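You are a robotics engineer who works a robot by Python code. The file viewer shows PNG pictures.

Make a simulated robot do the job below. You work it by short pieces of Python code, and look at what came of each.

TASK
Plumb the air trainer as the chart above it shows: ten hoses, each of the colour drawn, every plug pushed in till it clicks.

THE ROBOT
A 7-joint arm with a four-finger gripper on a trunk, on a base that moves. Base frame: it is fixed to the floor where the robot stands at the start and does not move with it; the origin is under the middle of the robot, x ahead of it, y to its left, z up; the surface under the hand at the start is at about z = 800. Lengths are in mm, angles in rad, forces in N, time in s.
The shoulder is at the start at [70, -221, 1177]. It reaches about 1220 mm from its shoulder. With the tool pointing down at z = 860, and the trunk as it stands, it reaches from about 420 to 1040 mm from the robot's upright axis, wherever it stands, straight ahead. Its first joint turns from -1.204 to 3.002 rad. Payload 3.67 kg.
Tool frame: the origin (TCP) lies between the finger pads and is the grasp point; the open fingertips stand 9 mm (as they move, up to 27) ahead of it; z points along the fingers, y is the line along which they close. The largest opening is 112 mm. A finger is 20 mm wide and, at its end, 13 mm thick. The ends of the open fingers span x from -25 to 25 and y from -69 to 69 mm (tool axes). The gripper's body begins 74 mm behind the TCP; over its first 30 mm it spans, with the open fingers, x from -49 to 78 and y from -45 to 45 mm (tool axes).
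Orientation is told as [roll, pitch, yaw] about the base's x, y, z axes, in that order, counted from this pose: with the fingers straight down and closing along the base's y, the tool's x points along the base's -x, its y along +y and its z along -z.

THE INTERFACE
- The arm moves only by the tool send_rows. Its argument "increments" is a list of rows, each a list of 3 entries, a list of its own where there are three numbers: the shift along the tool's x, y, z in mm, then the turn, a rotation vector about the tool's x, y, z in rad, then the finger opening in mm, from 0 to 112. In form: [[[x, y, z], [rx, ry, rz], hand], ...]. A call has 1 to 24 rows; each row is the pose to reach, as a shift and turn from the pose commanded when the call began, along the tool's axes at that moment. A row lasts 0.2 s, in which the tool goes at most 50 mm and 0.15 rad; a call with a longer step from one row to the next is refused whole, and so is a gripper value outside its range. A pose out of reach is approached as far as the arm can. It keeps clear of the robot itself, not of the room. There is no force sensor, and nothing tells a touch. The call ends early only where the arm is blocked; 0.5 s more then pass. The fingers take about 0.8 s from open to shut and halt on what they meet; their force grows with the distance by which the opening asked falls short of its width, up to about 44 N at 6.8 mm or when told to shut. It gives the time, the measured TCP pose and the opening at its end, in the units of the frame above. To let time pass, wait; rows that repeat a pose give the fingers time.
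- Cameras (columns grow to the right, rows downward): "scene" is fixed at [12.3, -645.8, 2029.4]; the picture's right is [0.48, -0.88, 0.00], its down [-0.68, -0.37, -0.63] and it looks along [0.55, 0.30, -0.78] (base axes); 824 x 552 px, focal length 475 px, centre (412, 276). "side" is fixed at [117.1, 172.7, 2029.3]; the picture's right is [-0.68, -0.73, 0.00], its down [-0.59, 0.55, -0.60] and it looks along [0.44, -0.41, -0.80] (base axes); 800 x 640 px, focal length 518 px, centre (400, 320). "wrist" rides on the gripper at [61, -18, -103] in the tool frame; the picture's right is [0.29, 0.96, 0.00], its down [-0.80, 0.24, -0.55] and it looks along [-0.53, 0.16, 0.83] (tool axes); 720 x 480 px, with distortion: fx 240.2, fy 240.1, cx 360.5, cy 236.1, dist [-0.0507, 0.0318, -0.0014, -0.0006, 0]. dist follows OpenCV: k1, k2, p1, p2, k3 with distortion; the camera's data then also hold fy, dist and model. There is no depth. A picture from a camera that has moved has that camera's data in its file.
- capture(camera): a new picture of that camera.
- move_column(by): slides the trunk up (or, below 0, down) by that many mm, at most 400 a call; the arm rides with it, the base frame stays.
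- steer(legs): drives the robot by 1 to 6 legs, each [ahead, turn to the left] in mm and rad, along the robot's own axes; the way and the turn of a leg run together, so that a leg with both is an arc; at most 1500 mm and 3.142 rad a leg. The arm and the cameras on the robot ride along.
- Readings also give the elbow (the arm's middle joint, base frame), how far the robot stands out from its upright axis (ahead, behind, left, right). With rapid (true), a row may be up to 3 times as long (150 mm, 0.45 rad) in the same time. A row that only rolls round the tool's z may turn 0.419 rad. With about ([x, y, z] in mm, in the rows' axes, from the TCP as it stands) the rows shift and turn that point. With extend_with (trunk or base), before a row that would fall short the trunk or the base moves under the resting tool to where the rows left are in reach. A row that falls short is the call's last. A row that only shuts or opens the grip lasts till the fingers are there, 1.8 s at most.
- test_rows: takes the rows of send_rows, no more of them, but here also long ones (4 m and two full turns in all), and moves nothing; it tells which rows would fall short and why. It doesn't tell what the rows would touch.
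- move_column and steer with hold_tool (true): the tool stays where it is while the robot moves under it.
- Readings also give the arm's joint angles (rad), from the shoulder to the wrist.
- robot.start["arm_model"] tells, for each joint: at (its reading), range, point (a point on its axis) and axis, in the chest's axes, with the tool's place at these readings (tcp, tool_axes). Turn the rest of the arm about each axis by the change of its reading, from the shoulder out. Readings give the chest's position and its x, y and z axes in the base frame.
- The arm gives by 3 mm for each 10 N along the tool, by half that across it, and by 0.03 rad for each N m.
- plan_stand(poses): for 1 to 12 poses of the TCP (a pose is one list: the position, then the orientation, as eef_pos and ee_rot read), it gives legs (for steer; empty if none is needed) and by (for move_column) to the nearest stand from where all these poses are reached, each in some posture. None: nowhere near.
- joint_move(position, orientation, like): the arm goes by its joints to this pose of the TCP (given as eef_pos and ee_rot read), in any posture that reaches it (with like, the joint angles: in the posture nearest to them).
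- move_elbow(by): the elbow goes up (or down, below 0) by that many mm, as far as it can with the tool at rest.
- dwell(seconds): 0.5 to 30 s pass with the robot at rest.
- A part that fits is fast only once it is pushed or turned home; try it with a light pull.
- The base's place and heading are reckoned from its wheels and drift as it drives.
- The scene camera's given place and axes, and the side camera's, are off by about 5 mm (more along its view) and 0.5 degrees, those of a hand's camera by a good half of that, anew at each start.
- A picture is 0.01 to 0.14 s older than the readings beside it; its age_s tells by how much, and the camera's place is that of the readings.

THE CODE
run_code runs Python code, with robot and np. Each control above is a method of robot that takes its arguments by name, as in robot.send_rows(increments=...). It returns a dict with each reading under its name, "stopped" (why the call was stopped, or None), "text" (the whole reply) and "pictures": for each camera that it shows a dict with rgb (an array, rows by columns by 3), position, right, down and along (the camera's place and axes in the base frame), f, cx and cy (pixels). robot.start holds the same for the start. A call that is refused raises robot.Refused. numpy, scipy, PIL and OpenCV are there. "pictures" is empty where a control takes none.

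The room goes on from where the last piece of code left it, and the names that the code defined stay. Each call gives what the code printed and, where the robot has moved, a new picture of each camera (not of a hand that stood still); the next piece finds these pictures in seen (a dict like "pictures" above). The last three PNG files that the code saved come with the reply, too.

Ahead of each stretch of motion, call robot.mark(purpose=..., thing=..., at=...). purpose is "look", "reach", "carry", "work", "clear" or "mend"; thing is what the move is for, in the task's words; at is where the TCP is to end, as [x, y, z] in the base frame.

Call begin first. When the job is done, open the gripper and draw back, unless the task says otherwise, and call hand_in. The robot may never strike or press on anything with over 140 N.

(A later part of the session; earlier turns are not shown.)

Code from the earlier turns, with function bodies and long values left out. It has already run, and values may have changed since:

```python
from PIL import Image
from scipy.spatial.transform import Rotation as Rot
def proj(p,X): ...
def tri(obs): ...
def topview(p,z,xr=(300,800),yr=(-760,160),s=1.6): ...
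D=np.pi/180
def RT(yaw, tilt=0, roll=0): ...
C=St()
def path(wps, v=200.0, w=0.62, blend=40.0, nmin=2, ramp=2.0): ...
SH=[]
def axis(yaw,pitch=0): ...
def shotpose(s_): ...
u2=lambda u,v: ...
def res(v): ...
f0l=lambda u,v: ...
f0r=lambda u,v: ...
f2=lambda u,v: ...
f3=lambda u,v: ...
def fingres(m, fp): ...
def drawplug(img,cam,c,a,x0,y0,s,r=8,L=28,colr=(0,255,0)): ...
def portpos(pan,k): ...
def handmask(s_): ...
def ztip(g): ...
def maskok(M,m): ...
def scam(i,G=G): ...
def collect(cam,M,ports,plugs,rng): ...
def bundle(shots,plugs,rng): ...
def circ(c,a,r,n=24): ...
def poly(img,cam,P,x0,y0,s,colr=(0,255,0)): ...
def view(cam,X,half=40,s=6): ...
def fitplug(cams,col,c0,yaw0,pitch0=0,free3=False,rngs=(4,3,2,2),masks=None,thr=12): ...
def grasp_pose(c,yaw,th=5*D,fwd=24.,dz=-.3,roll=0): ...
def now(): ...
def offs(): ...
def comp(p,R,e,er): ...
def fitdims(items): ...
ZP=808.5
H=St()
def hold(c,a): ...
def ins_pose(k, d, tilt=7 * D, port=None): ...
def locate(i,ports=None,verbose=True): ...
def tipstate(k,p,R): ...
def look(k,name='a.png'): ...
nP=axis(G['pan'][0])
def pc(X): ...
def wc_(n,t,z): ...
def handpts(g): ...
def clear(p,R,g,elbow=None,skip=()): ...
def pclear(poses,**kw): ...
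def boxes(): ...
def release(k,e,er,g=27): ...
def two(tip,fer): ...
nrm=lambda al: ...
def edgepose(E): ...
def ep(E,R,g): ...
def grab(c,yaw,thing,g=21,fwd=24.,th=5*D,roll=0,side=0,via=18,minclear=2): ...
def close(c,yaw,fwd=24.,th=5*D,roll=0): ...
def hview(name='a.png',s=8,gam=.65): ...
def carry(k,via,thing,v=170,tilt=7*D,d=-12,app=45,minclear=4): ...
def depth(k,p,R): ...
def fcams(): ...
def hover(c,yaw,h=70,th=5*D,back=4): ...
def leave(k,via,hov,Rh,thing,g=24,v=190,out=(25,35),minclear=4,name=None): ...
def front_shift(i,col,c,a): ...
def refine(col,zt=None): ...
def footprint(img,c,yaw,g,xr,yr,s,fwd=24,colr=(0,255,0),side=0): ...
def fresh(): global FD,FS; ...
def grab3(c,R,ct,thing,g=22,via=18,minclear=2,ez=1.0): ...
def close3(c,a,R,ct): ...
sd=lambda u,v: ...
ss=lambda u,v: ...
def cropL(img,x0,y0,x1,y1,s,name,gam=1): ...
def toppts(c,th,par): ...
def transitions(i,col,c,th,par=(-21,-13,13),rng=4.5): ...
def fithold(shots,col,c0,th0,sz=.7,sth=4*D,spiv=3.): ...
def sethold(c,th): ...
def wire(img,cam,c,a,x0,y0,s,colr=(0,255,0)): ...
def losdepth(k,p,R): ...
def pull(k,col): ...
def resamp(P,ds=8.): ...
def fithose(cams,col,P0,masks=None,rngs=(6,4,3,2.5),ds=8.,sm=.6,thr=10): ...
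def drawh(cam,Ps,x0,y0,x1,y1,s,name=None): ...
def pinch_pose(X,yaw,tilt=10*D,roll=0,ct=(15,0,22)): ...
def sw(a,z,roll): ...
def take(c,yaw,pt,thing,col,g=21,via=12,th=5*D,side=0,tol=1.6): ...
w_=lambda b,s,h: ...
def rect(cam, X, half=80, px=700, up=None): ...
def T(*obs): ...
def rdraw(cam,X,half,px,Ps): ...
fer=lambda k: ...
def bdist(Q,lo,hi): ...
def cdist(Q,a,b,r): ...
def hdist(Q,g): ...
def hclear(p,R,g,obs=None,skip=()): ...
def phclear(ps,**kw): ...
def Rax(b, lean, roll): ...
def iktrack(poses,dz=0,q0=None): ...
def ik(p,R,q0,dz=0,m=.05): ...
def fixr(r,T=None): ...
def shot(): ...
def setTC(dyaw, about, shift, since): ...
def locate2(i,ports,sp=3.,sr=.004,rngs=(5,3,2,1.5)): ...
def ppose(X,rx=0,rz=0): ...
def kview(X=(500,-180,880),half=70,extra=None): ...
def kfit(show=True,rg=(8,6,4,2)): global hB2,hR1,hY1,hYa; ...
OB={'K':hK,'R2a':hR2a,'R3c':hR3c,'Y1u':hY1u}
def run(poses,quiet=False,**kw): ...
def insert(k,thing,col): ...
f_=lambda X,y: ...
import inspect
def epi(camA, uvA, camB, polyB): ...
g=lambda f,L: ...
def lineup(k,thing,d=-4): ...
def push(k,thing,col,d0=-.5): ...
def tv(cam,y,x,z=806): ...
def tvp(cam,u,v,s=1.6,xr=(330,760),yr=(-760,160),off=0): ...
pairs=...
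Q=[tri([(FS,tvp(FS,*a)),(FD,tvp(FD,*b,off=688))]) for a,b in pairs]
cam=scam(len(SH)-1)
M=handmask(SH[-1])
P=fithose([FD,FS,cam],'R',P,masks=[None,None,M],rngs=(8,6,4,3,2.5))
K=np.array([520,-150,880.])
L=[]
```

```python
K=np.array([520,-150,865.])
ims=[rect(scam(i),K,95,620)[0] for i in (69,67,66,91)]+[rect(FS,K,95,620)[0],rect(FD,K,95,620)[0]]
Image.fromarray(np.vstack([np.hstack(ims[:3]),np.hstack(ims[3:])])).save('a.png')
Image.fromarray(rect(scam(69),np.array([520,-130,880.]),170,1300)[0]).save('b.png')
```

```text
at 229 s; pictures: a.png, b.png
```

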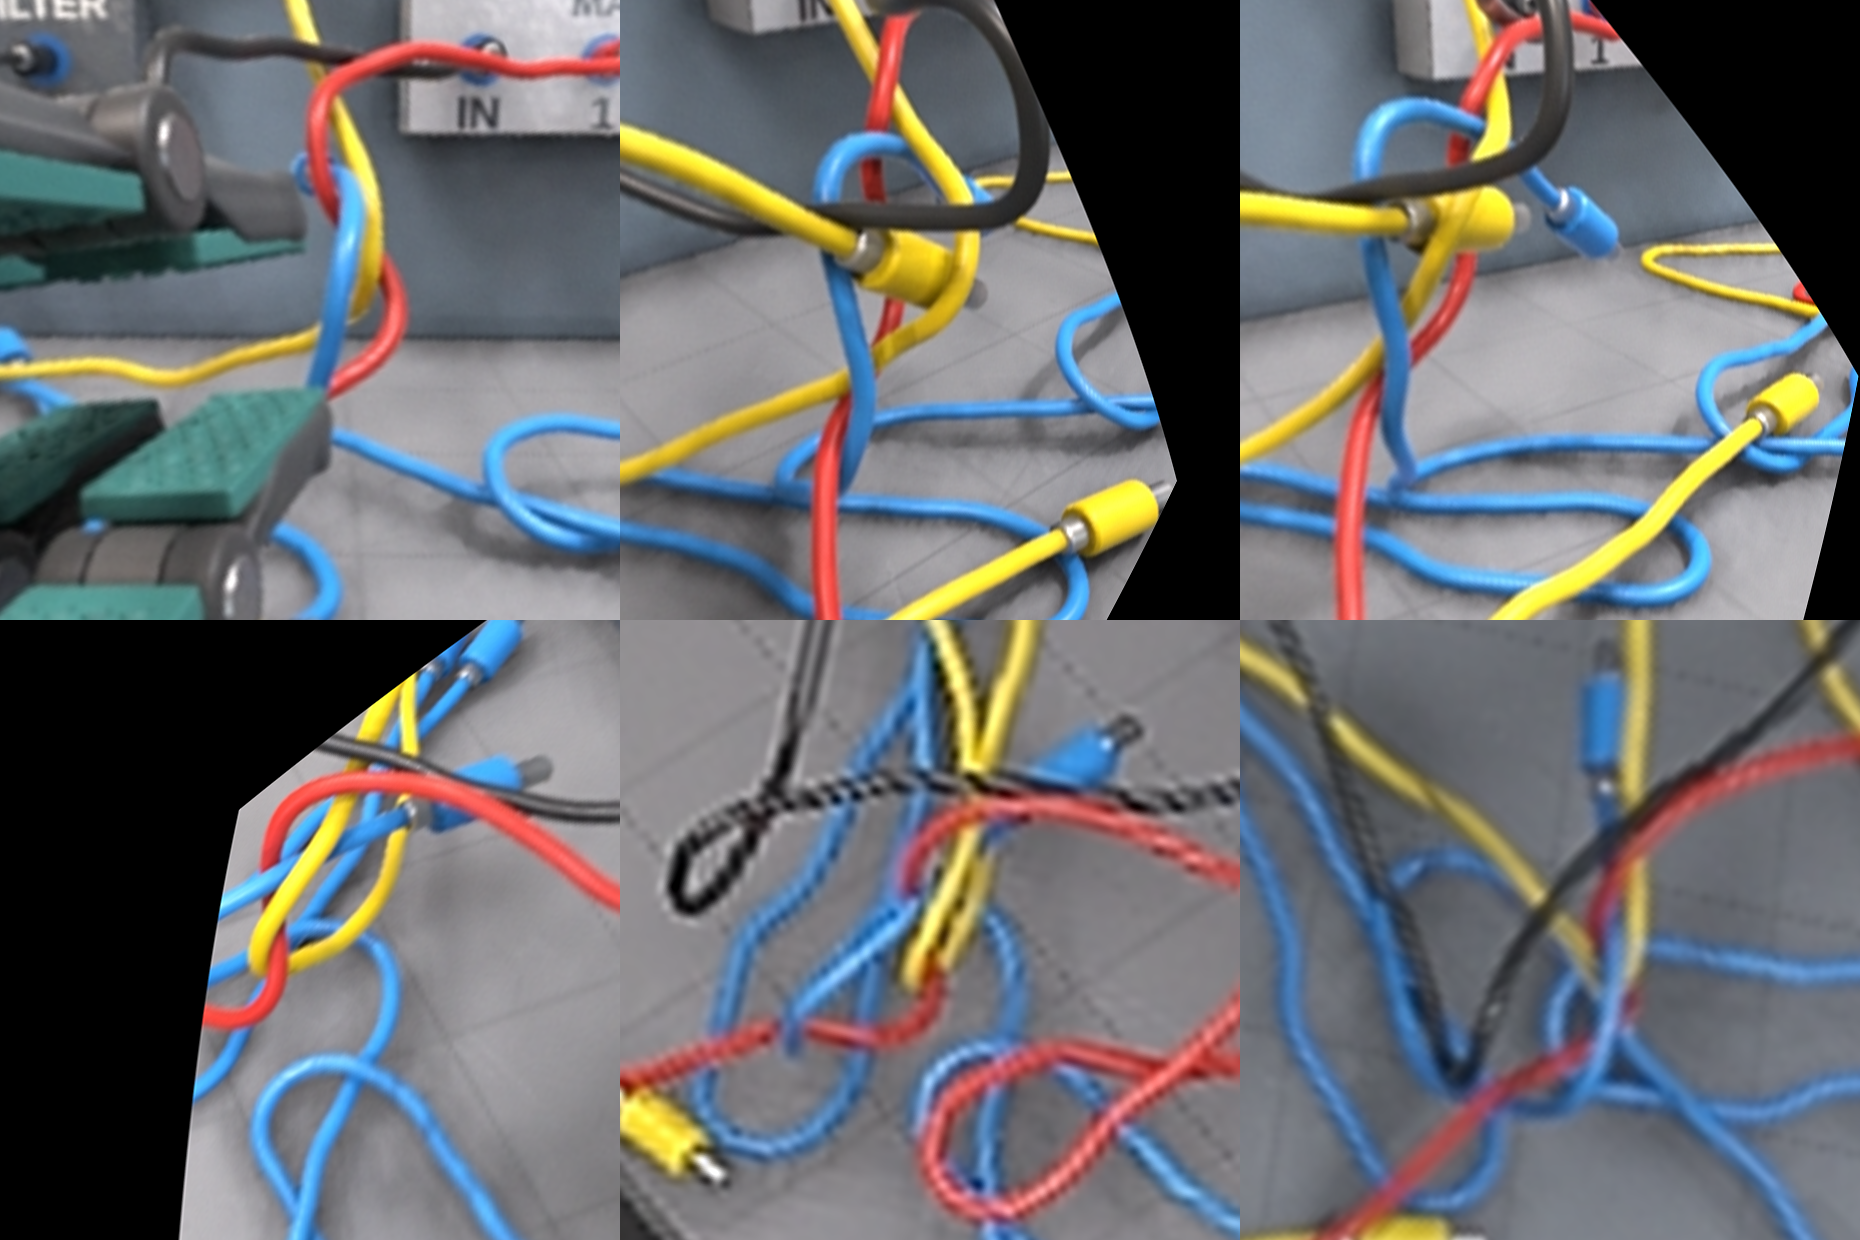

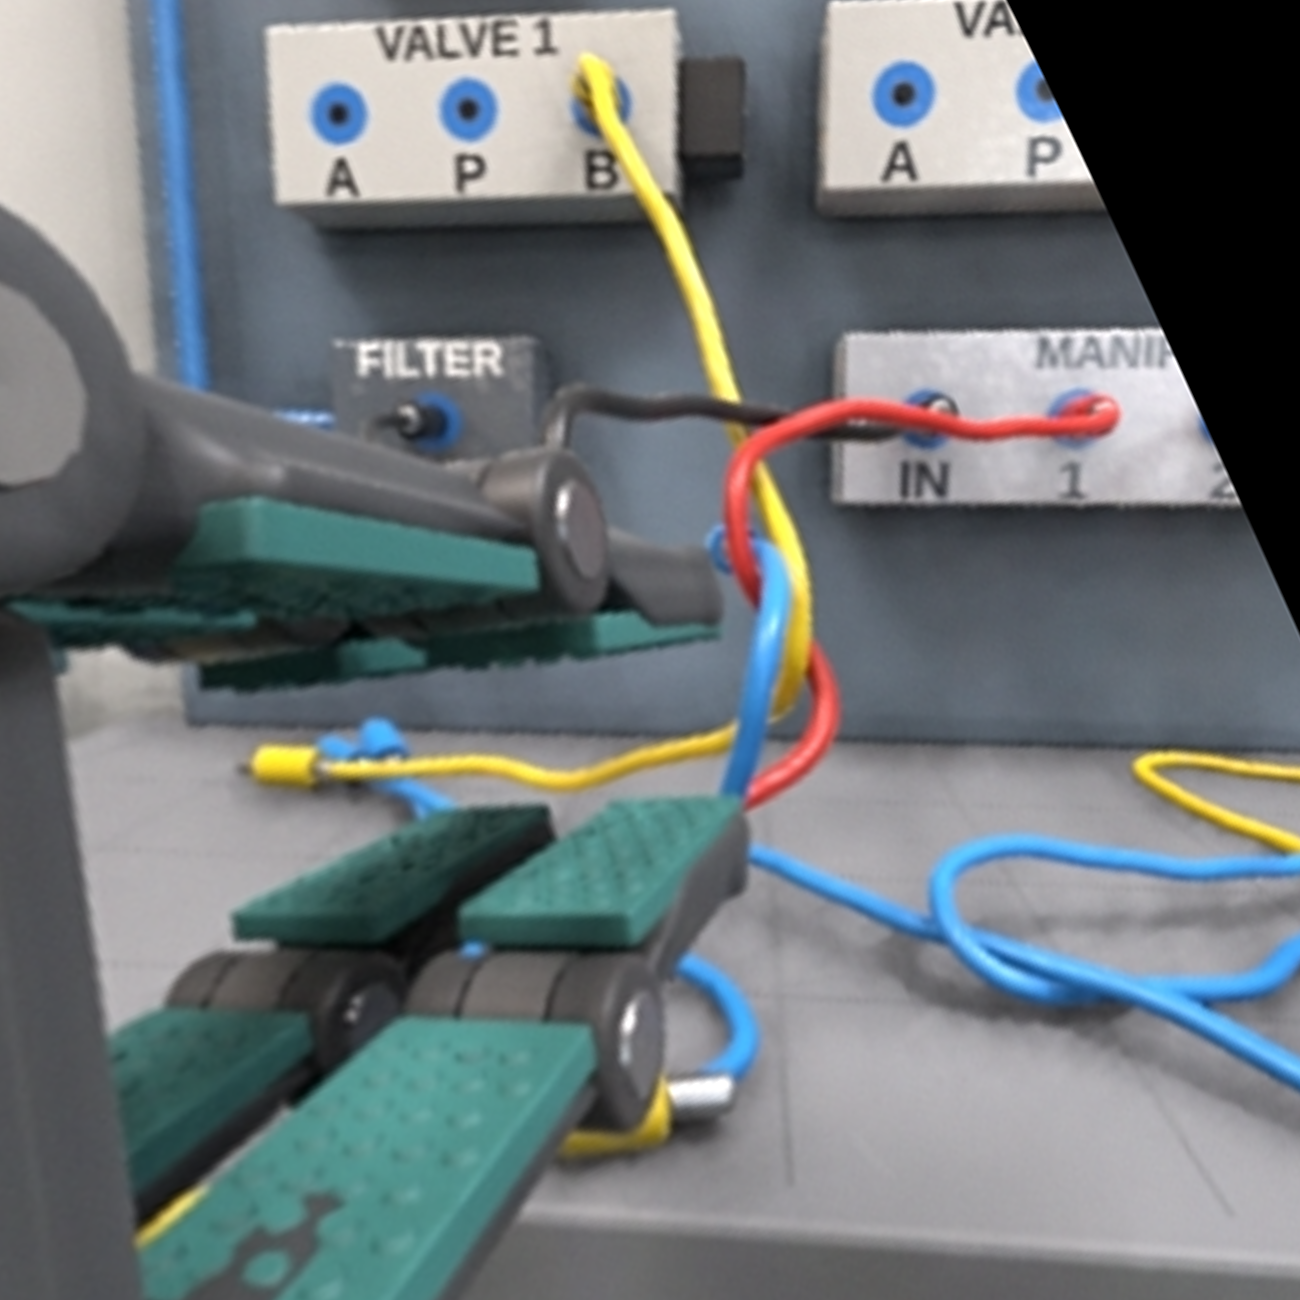

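```python
cams=[FD,FS,scam(len(SH)-1)]
cBa,yBa,_=fitplug(cams,'B',np.array([535,-426,ZP]),-90*D); cBb,yBb,_=fitplug(cams,'B',np.array([514,-430,ZP]),-86*D)
cYb,yYb,_=fitplug(cams[:2],'Y',np.array([457,-355,ZP]),-155*D); cYa,yYa,_=fitplug(cams,'Y',np.array([543,-485,ZP]),-123*D)
obs={k:OB[k] for k in('R2','R3')}
res=[]
for yy in(-392,-380,-365,-350):
  X=np.array([535.5+(yy+392)*.06,yy,805.5])
  for hd in(-92,88):
    for cx,tl in((15,8),(15,15),(15,25),(-15,-8),(-15,-15),(-15,-25),(15,0),(-15,0)):
      for rl in(-8,0,8):
        p,R=pinch_pose(X,hd*D,tl*D,rl*D,(cx,0,23)); h=hclear(p,R,12,obs); f=clear(p,R,12)
        res.append((h[0],yy,hd,cx,tl,rl,h[1:],f[0]))
res.sort(reverse=True)
for r in res[:25]: print(r)
```

```text
plug [ 534.11 -426.24  808.51] yaw -88.1 pitch -0.0 n [26, 25, 26] rms 0.53
plug [ 513.2  -430.09  808.5 ] yaw -83.3 pitch -0.0 n [26, 26, 26] rms 0.45
plug [ 455.05 -354.36  808.5 ] yaw -154.3 pitch 0.0 n [26, 26] rms 0.29
plug [ 543.93 -483.85  808.5 ] yaw -125.3 pitch 0.0 n [26, 26, 20] rms 0.52
(6.9, -380, -92, 15, 8, 8, ('body', 'R2'), 60.5)
(5.7, -392, -92, -15, 0, 8, ('bulge', 'R3'), 60.6)
(3.4, -392, -92, 15, 15, 8, ('body', 'R2'), 60.4)
(2.8, -392, 88, -15, -8, 0, ('cam', 'R3'), 40.7)
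(2.7, -365, -92, 15, 0, 8, ('bulge', 'R3'), 59.6)
(2.5, -365, -92, -15, -8, 8, ('body', 'R2'), 61.4)
(1.0, -350, -92, -15, -15, 8, ('cam', 'R2'), 60.4)
(-1.1, -350, -92, 15, 0, 8, ('body', 'R2'), 62.4)
(-1.1, -380, -92, -15, 0, 8, ('body', 'R2'), 63.1)
(-1.3, -380, -92, -15, -8, 8, ('bulge', 'R3'), 59.2)
(-1.6, -392, 88, -15, -8, -8, ('cam', 'R3'), 59.7)
(-1.9, -350, 88, 15, 15, -8, ('cam', 'R3'), 60.4)
(-1.9, -365, -92, -15, -15, 8, ('bulge', 'R3'), 58.3)
(-2.4, -365, -92, 15, 0, 0, ('cam', 'R2'), 40.8)
(-2.4, -392, -92, 15, 8, 8, ('bulge', 'R3'), 59.7)
(-2.8, -392, -92, -15, 0, 0, ('cam', 'R2'), 42.0)
(-3.0, -380, -92, 15, 8, 0, ('body', 'R2'), 41.9)
(-3.6, -380, 88, -15, 0, 0, ('cam', 'R3'), 39.7)
(-3.8, -365, -92, 15, 8, 8, ('body', 'R2'), 63.2)
(-3.9, -365, 88, -15, 0, 0, ('cam', 'R3'), 40.8)
(-4.1, -365, 88, 15, 15, -8, ('cam', 'R3'), 58.3)
(-4.1, -380, -92, 15, 15, 8, ('body', 'R2'), 62.6)
(-4.9, -392, 88, 15, 0, 0, ('cam', 'R3'), 42.0)
(-5.1, -380, 88, -15, 0, 8, ('cam', 'R3'), 18.0)
(-5.3, -392, 88, -15, -8, 8, ('bulge', 'R2'), 19.7)
at 229 s; pictures: none, as the robot has not moved
```

```python
PB=fithose([FD,FS,scam(len(SH)-1)],'B',np.array([cBa+[0,21,0],(535,-370,806),(540,-320,810),(538,-270,805),(537,-220,804),(536,-185,808)]),rngs=(5,3,2.5)); print(np.round(PB[::2],1).tolist())
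X=np.array([535,-381,806.]); pB,RB=pinch_pose(X,-91*D,6*D,7*D,(15,0,23))
via=[(np.array([500,-440,1125.]),RT(-50*D,6*D)),(np.array([455,-392,1000.]),RT(-88*D,6*D,5*D)),(pB+[-45,0,70],RB)]
hov=pB+[-3,0,30]
p,R=comp(*ins_pose('3P',H.home,H.tilt),H.e,H.er); save=(C.p,C.R,C.g); C.p,C.R,C.g=p,R,27
ps=path([(p-nP*25+[0,0,35],R,27)]+[(a,b,14) for a,b in via]+[(hov,RB,14)],v=190); C.p,C.R,C.g=save
for q in ps: print(np.round(q[0]),hclear(*q,obs))
```

```text
hose B N 29 seen [28, 27, 27] len 221
[[533.7, -405.7, 810.0], [533.3, -389.6, 808.7], [534.0, -373.7, 807.8], [534.7, -357.9, 807.7], [535.2, -342.1, 808.7], [537.3, -326.4, 810.8], [538.7, -310.7, 812.8], [537.0, -295.0, 813.9], [534.3, -279.0, 814.3], [532.2, -263.3, 814.7], [530.9, -247.9, 815.2], [531.3, -232.8, 816.6], [532.2, -217.8, 818.9], [532.2, -202.7, 821.9], [529.9, -187.5, 825.7]]
[ 590. -510. 1106.] (10.9, 'tip', 'R3')
[ 573. -506. 1126.] (28.2, 'tip', 'R3')
[ 560. -496. 1128.] (34.0, 'tip', 'R3')
[ 549. -485. 1128.] (38.4, 'tip', 'R3')
[ 537. -474. 1127.] (44.7, 'tip', 'R3')
[ 525. -464. 1126.] (52.4, 'tip', 'R3')
[ 514. -453. 1126.] (61.6, 'tip', 'R3')
[ 503. -442. 1121.] (67.7, 'tip', 'R3')
[ 493. -433. 1106.] (66.7, 'tip', 'R3')
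[ 485. -424. 1084.] (63.4, 'tip', 'R3')
[ 477. -416. 1062.] (62.4, 'tip', 'R3')
[ 469. -407. 1040.] (56.9, 'tip', 'R3')
[ 462. -399. 1018.] (44.7, 'tip', 'R3')
[ 461. -394.  991.] (34.9, 'tip', 'R3')
[ 468. -393.  959.] (31.8, 'tip', 'R3')
[ 479. -393.  925.] (24.0, 'knuckle', 'R3')
[ 496. -393.  894.] (15.2, 'cam', 'R2')
[ 518. -393.  870.] (13.4, 'body', 'R3')
[ 529. -393.  860.] (6.5, 'cam', 'R2')
at 229 s; pictures: none, as the robot has not moved
```

```python
X=np.array([533.6,-381,808.]); pB,RB=pinch_pose(X,-91*D,6*D,7*D,(15,0,22.5)); hov=pB+[-3,0,28]
leave('3P',via,hov,RB,'blue hose',g=14,name='red hose plug')
setTC(0,np.array([600,-400.]),np.array([1.2,-1.5]),len(SH)-1)
cam=scam(len(SH)-1); fresh()
img=topview(cam,808,(470,600),(-460,-300),7)
Image.fromarray(img).save('a.png')
PB2=fithose([cam,FD],'B',PB[:12],masks=[handmask(SH[-1]),None],rngs=(4,3,2.5)); print(np.round(PB2[::2],1).tolist()); print(now()[0],hov,offs())
```

```text
19 clearance (48.6, 'bulge', 'top', 0)
t 234.5 pos [ 530.08 -391.85  856.7 ] err [ 2.62  1.66 -3.07] rot err deg [0.18 0.27 0.2 ] gap 14.4 stopped None q [1.948, 0.988, 0.866, 1.833, -1.632, -1.141, 2.407] elbow [ 157. -641. 1268.]
hose B N 12 seen [9, 8] len 89
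[[534.5, -406.5, 799.4], [535.3, -390.2, 800.8], [535.9, -374.0, 802.3], [536.0, -357.8, 804.1], [536.3, -342.0, 806.3], [537.9, -326.3, 809.4]]
[ 531.37 -394.2   857.44] [ 527.46 -393.51  859.77] (array([ 2.71,  0.81, -2.33]), array([0., 0., 0.]))
at 235 s; pictures: scene, wrist, side, a.png
```

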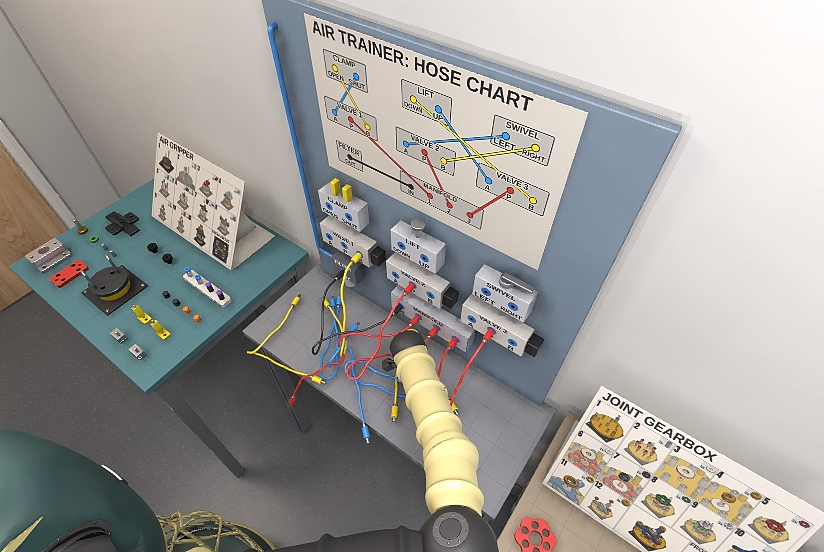

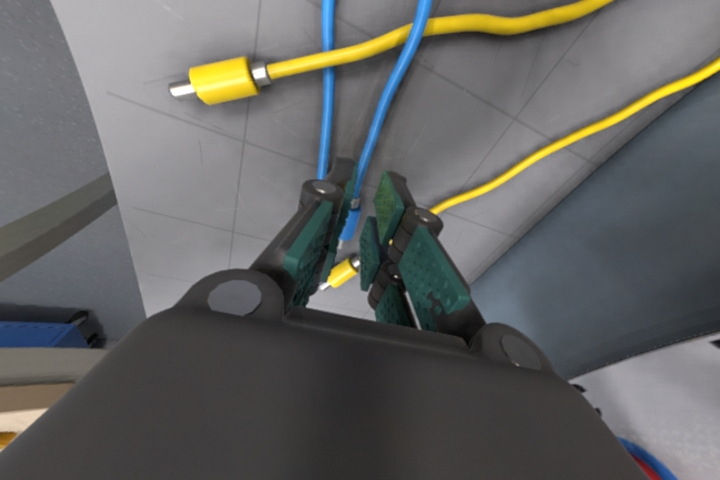

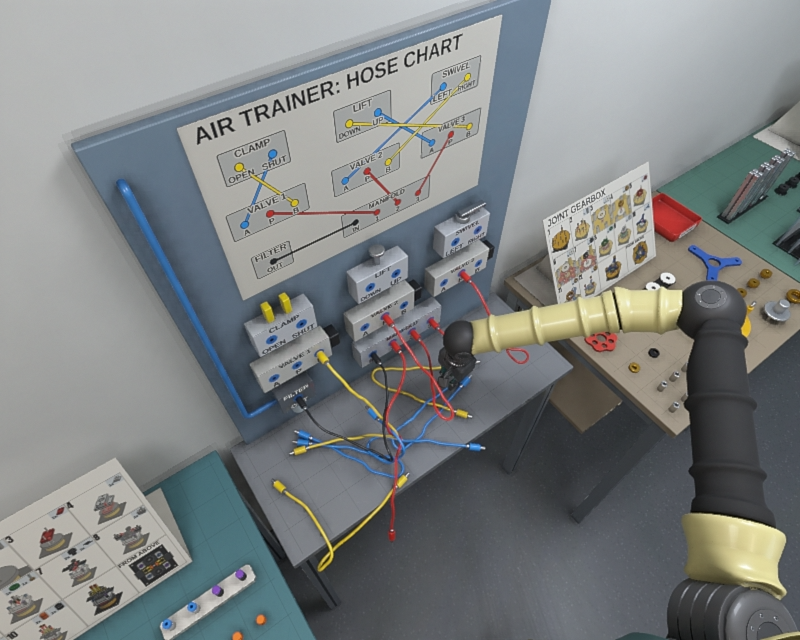

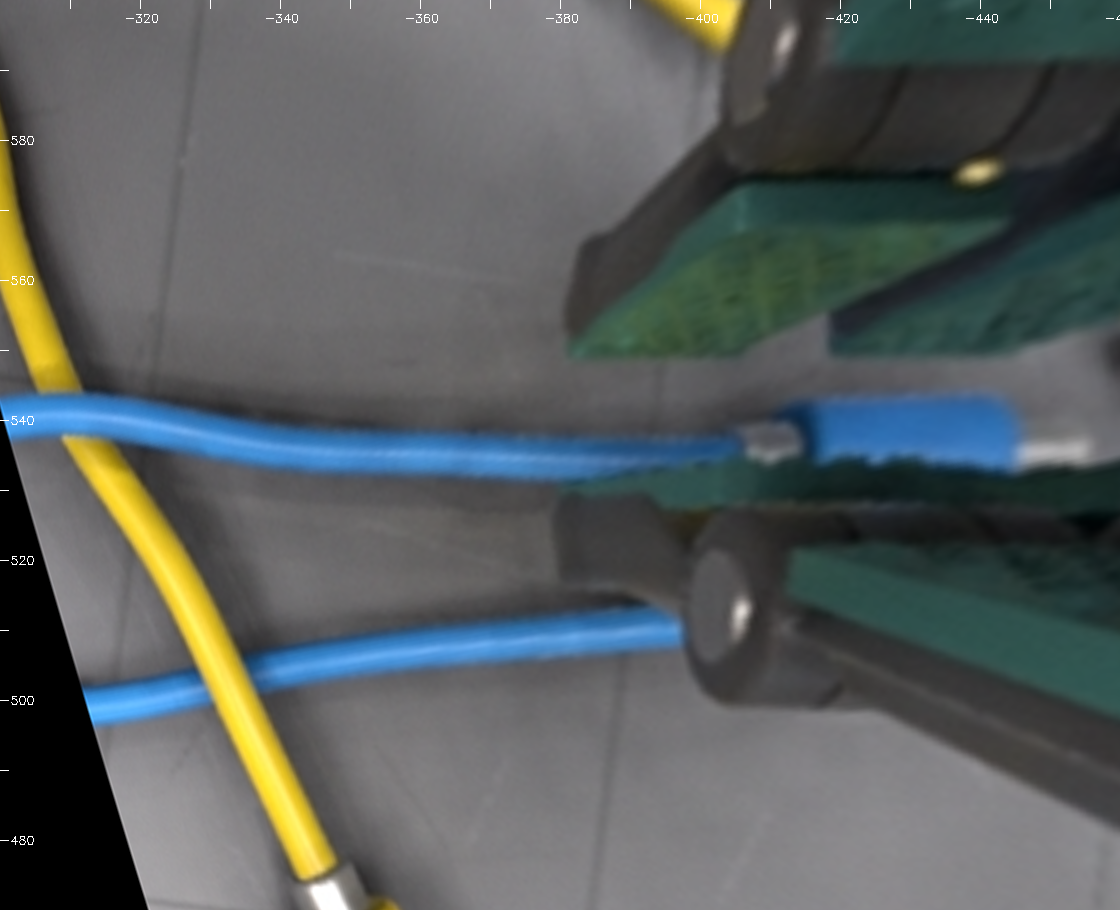

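```python
cB,yB,_=fitplug([cam],'B',cBa,yBa,0,masks=[handmask(SH[-1])]); cB2,yB2,_=fitplug([cam,FD],'B',cBa,yBa,0,masks=[handmask(SH[-1]),None])
img,w=view(cam,cB,35,10); i2=img.copy(); wire(img,cam,cB,axis(yB),*w)
Image.fromarray(np.hstack([i2,img])).save('a.png')
RB=RT(-90*D,2*D,6*D); ctf=np.array([-39.3,0,22.3]); gp=cB-RB@ctf
print(gp,hclear(gp,RB,15.5,obs),clear(gp,RB,15.5),[round((gp+RB@[x,y,27])[2],1) for x in(-25,25) for y in(-20.5,-5,5,20.5)])
```

```text
plug [ 535.06 -425.35  808.51] yaw -88.3 pitch 0.0 n [12] rms 0.06
plug [ 535.06 -425.35  808.51] yaw -88.3 pitch 0.0 n [12, 0] rms 0.06
[ 532.88 -385.29  829.31] (1.2, 'bulge', 'R3') (55.2, 'body', 'plugM3') [np.float64(801.2), np.float64(802.8), np.float64(803.9), np.float64(805.5), np.float64(799.5), np.float64(801.1), np.float64(802.1), np.float64(803.8)]
at 235 s; pictures: a.png
```

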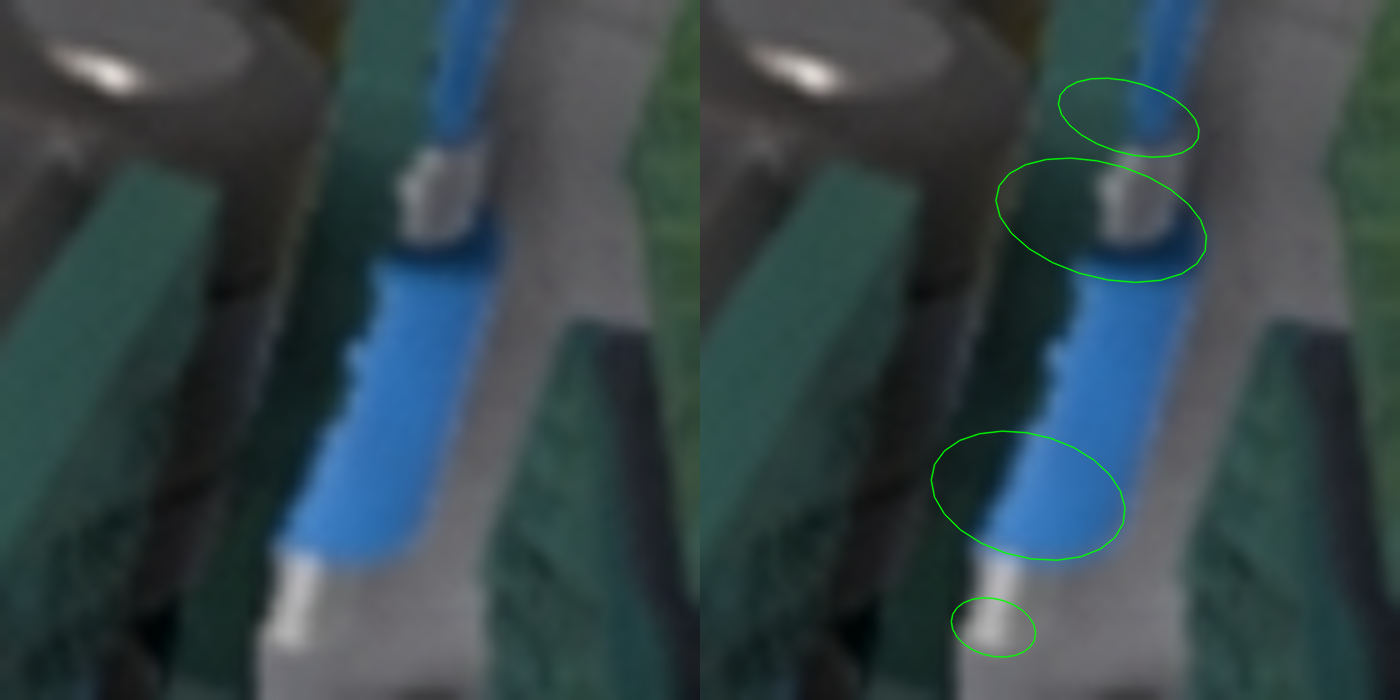

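```python
RB=RT(-89*D,2*D,5*D); ctf=np.array([-39.3,0,23.]); cB=np.array([534.9,-425.6,808.5])
gp,d=grab3(cB,RB,ctf,'blue hose plug',g=15.5,via=12,ez=0)
cam=scam(len(SH)-1); c_,y_,_=fitplug([cam],'B',cB,yB,0,masks=[handmask(SH[-1])]); p,R=now(); print('in tool',R.T@(c_-p))
img,w=view(cam,cB,35,10); i2=img.copy(); wire(img,cam,c_,axis(y_),*w)
Image.fromarray(np.hstack([i2,img])).save('a.png')
```

```text
clearance (54.1, 'body', 'plugM3', 1) lowest tip 800.1904124039995
off target [-1.48 -0.64 -0.99]
plug [ 533.85 -425.73  808.5 ] yaw -88.9 pitch -0.0 n [7] rms 0.03
in tool [-38.82   0.4   22.05]
at 236 s; pictures: scene, wrist, side, a.png
```

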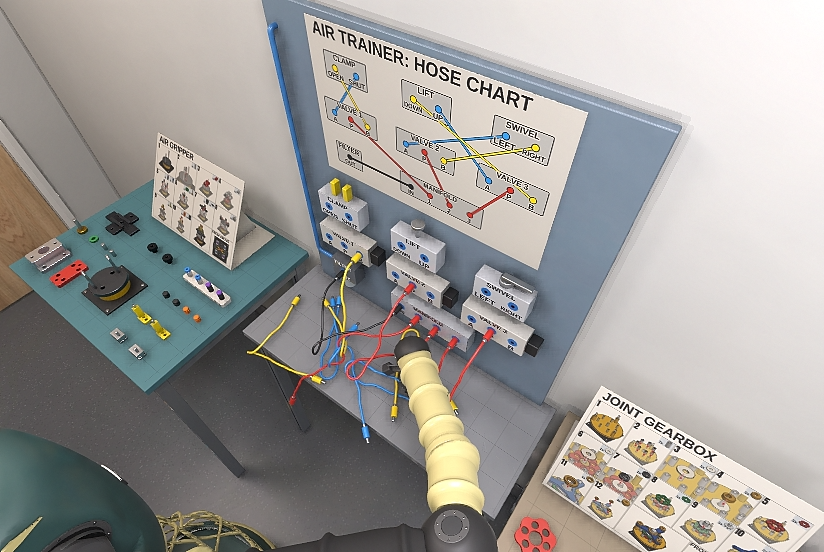

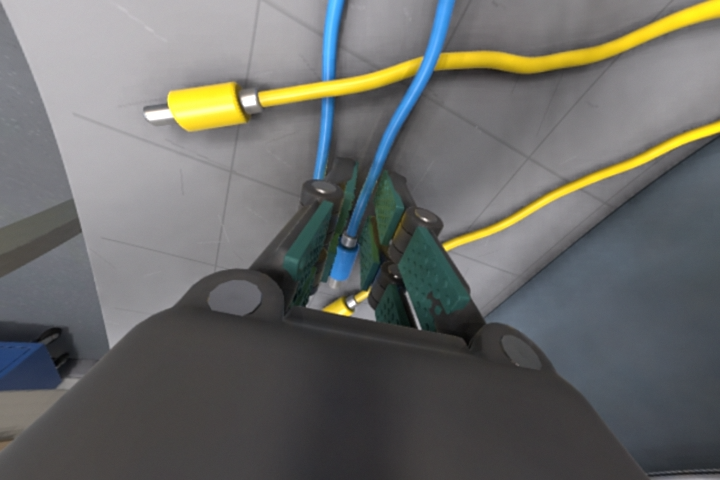

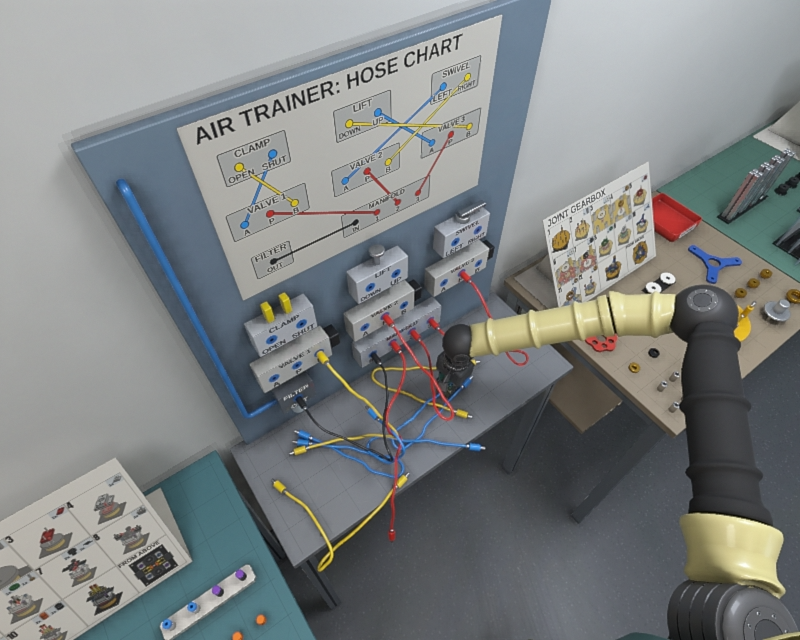

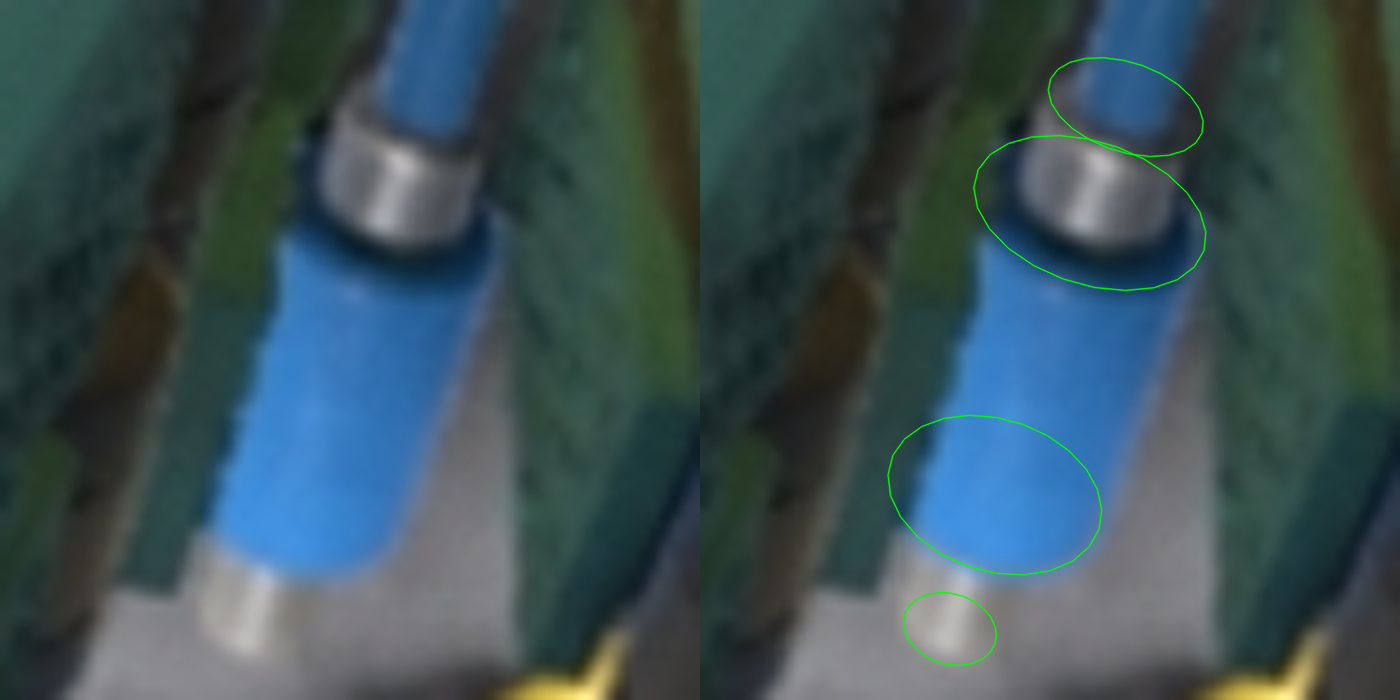

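```python
p1=C.p+np.array([.4,.5,.6]); run([(p1,C.R,12),(p1,C.R,1)]); shot(); hold(c_,axis(y_)); hview()
```

```text
t 237.4 pos [ 532.24 -385.15  828.7 ] err [ 0.88  0.32 -1.93] rot err deg [0.08 0.07 0.31] gap 9.5 stopped None q [1.888, 0.983, 0.885, 1.796, -1.578, -1.087, 2.325] elbow [ 165. -641. 1252.]
held [-38.86   0.    21.88] 2.0671743700777783
at 237 s; pictures: scene, wrist, side, a.png
```

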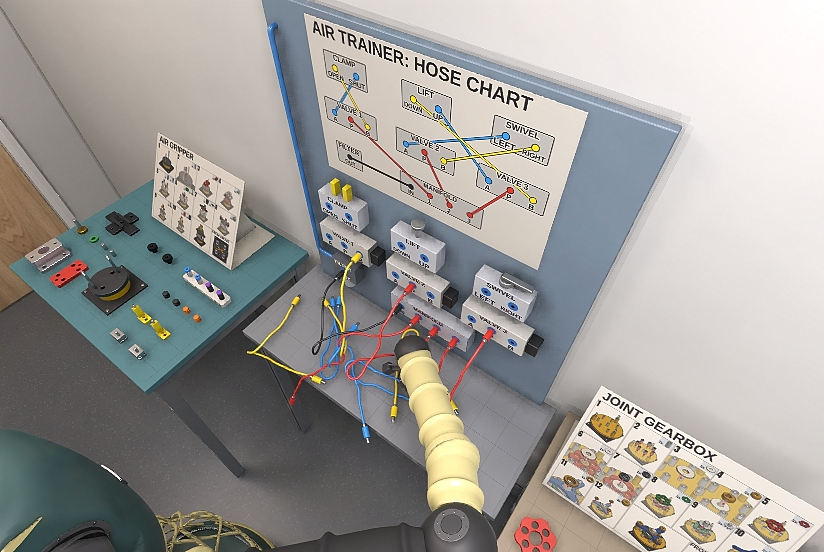

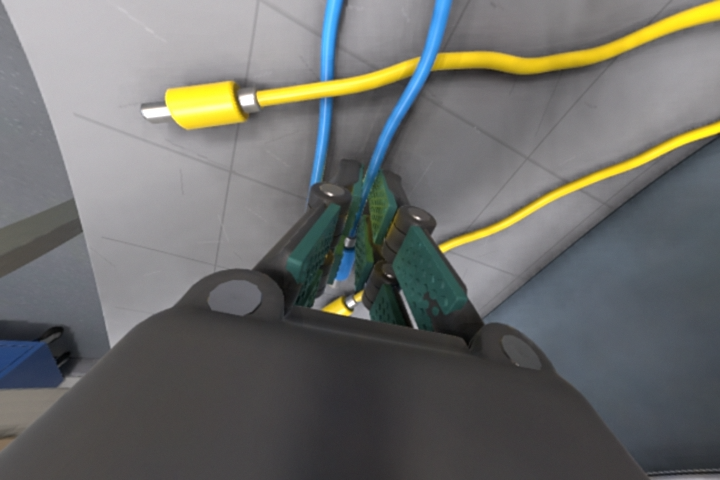

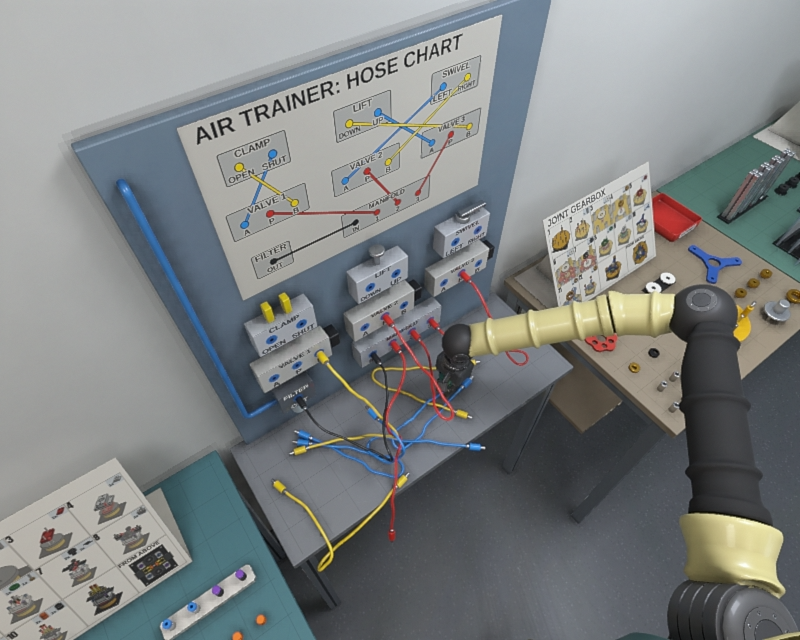

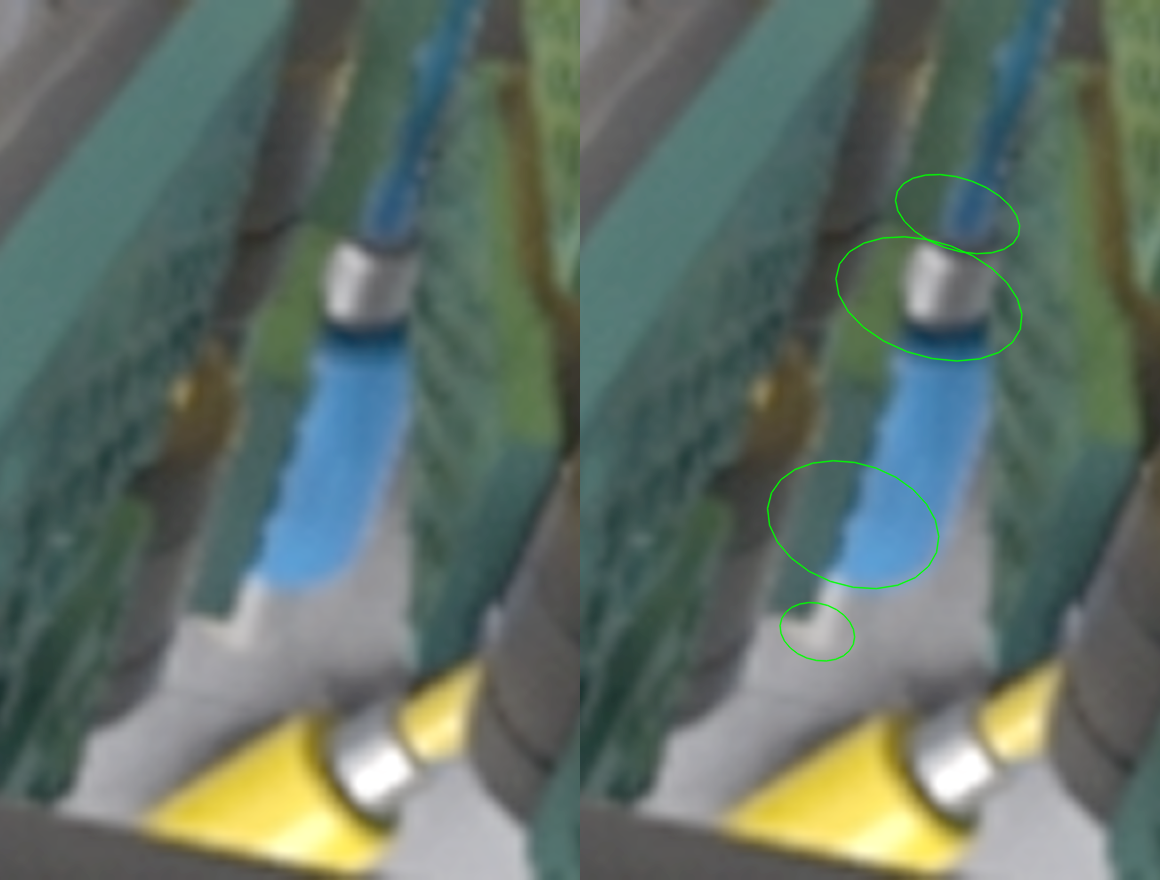

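```python
H.g=1
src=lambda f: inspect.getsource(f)
def carry(k,via,thing,v=170,tilt=7*D,d=-11,app=45,minclear=4):
    p,R=ins_pose(k,d,tilt)
    wps=[(q,Rq if Rq is not None else R,H.g) for q,Rq in via]+[(p-nP*app+[0,0,5],R,H.g),(p,R,H.g)]
    ps_=path(wps,v=v); cl=pclear(ps_); print(len(ps_),'clearance',cl); assert cl[0]>minclear
    robot.mark(purpose='carry',thing=thing,at=p.tolist())
    run(ps_); shot(); p,R=locate(len(SH)-1); tipstate(k,p,R); look(k)
    H.e=p-C.p; H.er=Rot.from_matrix(R@C.R.T).as_rotvec(); H.tilt=tilt
exec(src(lineup).replace('H.er),6)','H.er),H.g)')); _s=src(push); _p=src(pull)
exec(_s.replace('e,er),6)','e,er),H.g)')); exec(_p.replace('e,er),6)','e,er),H.g)'))
obs={k:OB[k] for k in('R2','R3','K')}
p0=C.p
ps=path([(p0+[-6,2,30],C.R,1),(np.array([430,-385,875.]),RT(-92*D,3*D),1),(np.array([340,-335,900.]),RT(-92*D,3*D),1),(np.array([328,-235,965.]),RT(-80*D,3*D),1)],v=150); print(pclear(ps),phclear(ps,obs=obs),phclear(ps[4:],obs=obs))
robot.mark(purpose='carry',thing='blue hose plug',at=ins_pose('2A',-11,3*D)[0].tolist())
run(ps); shot(); fresh(); hview('b.png')
Image.fromarray(np.vstack([topview(FS,806,(280,760),(-760,160),1.6),topview(FD,806,(280,760),(-760,160),1.6)])).save('a.png')
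```

```text
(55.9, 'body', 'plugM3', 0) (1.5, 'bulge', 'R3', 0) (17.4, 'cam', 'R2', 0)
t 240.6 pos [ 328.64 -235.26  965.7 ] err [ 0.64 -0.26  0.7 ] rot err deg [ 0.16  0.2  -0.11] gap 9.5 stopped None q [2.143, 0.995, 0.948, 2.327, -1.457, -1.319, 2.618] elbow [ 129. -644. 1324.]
at 241 s; pictures: scene, wrist, side, b.png, a.png
```

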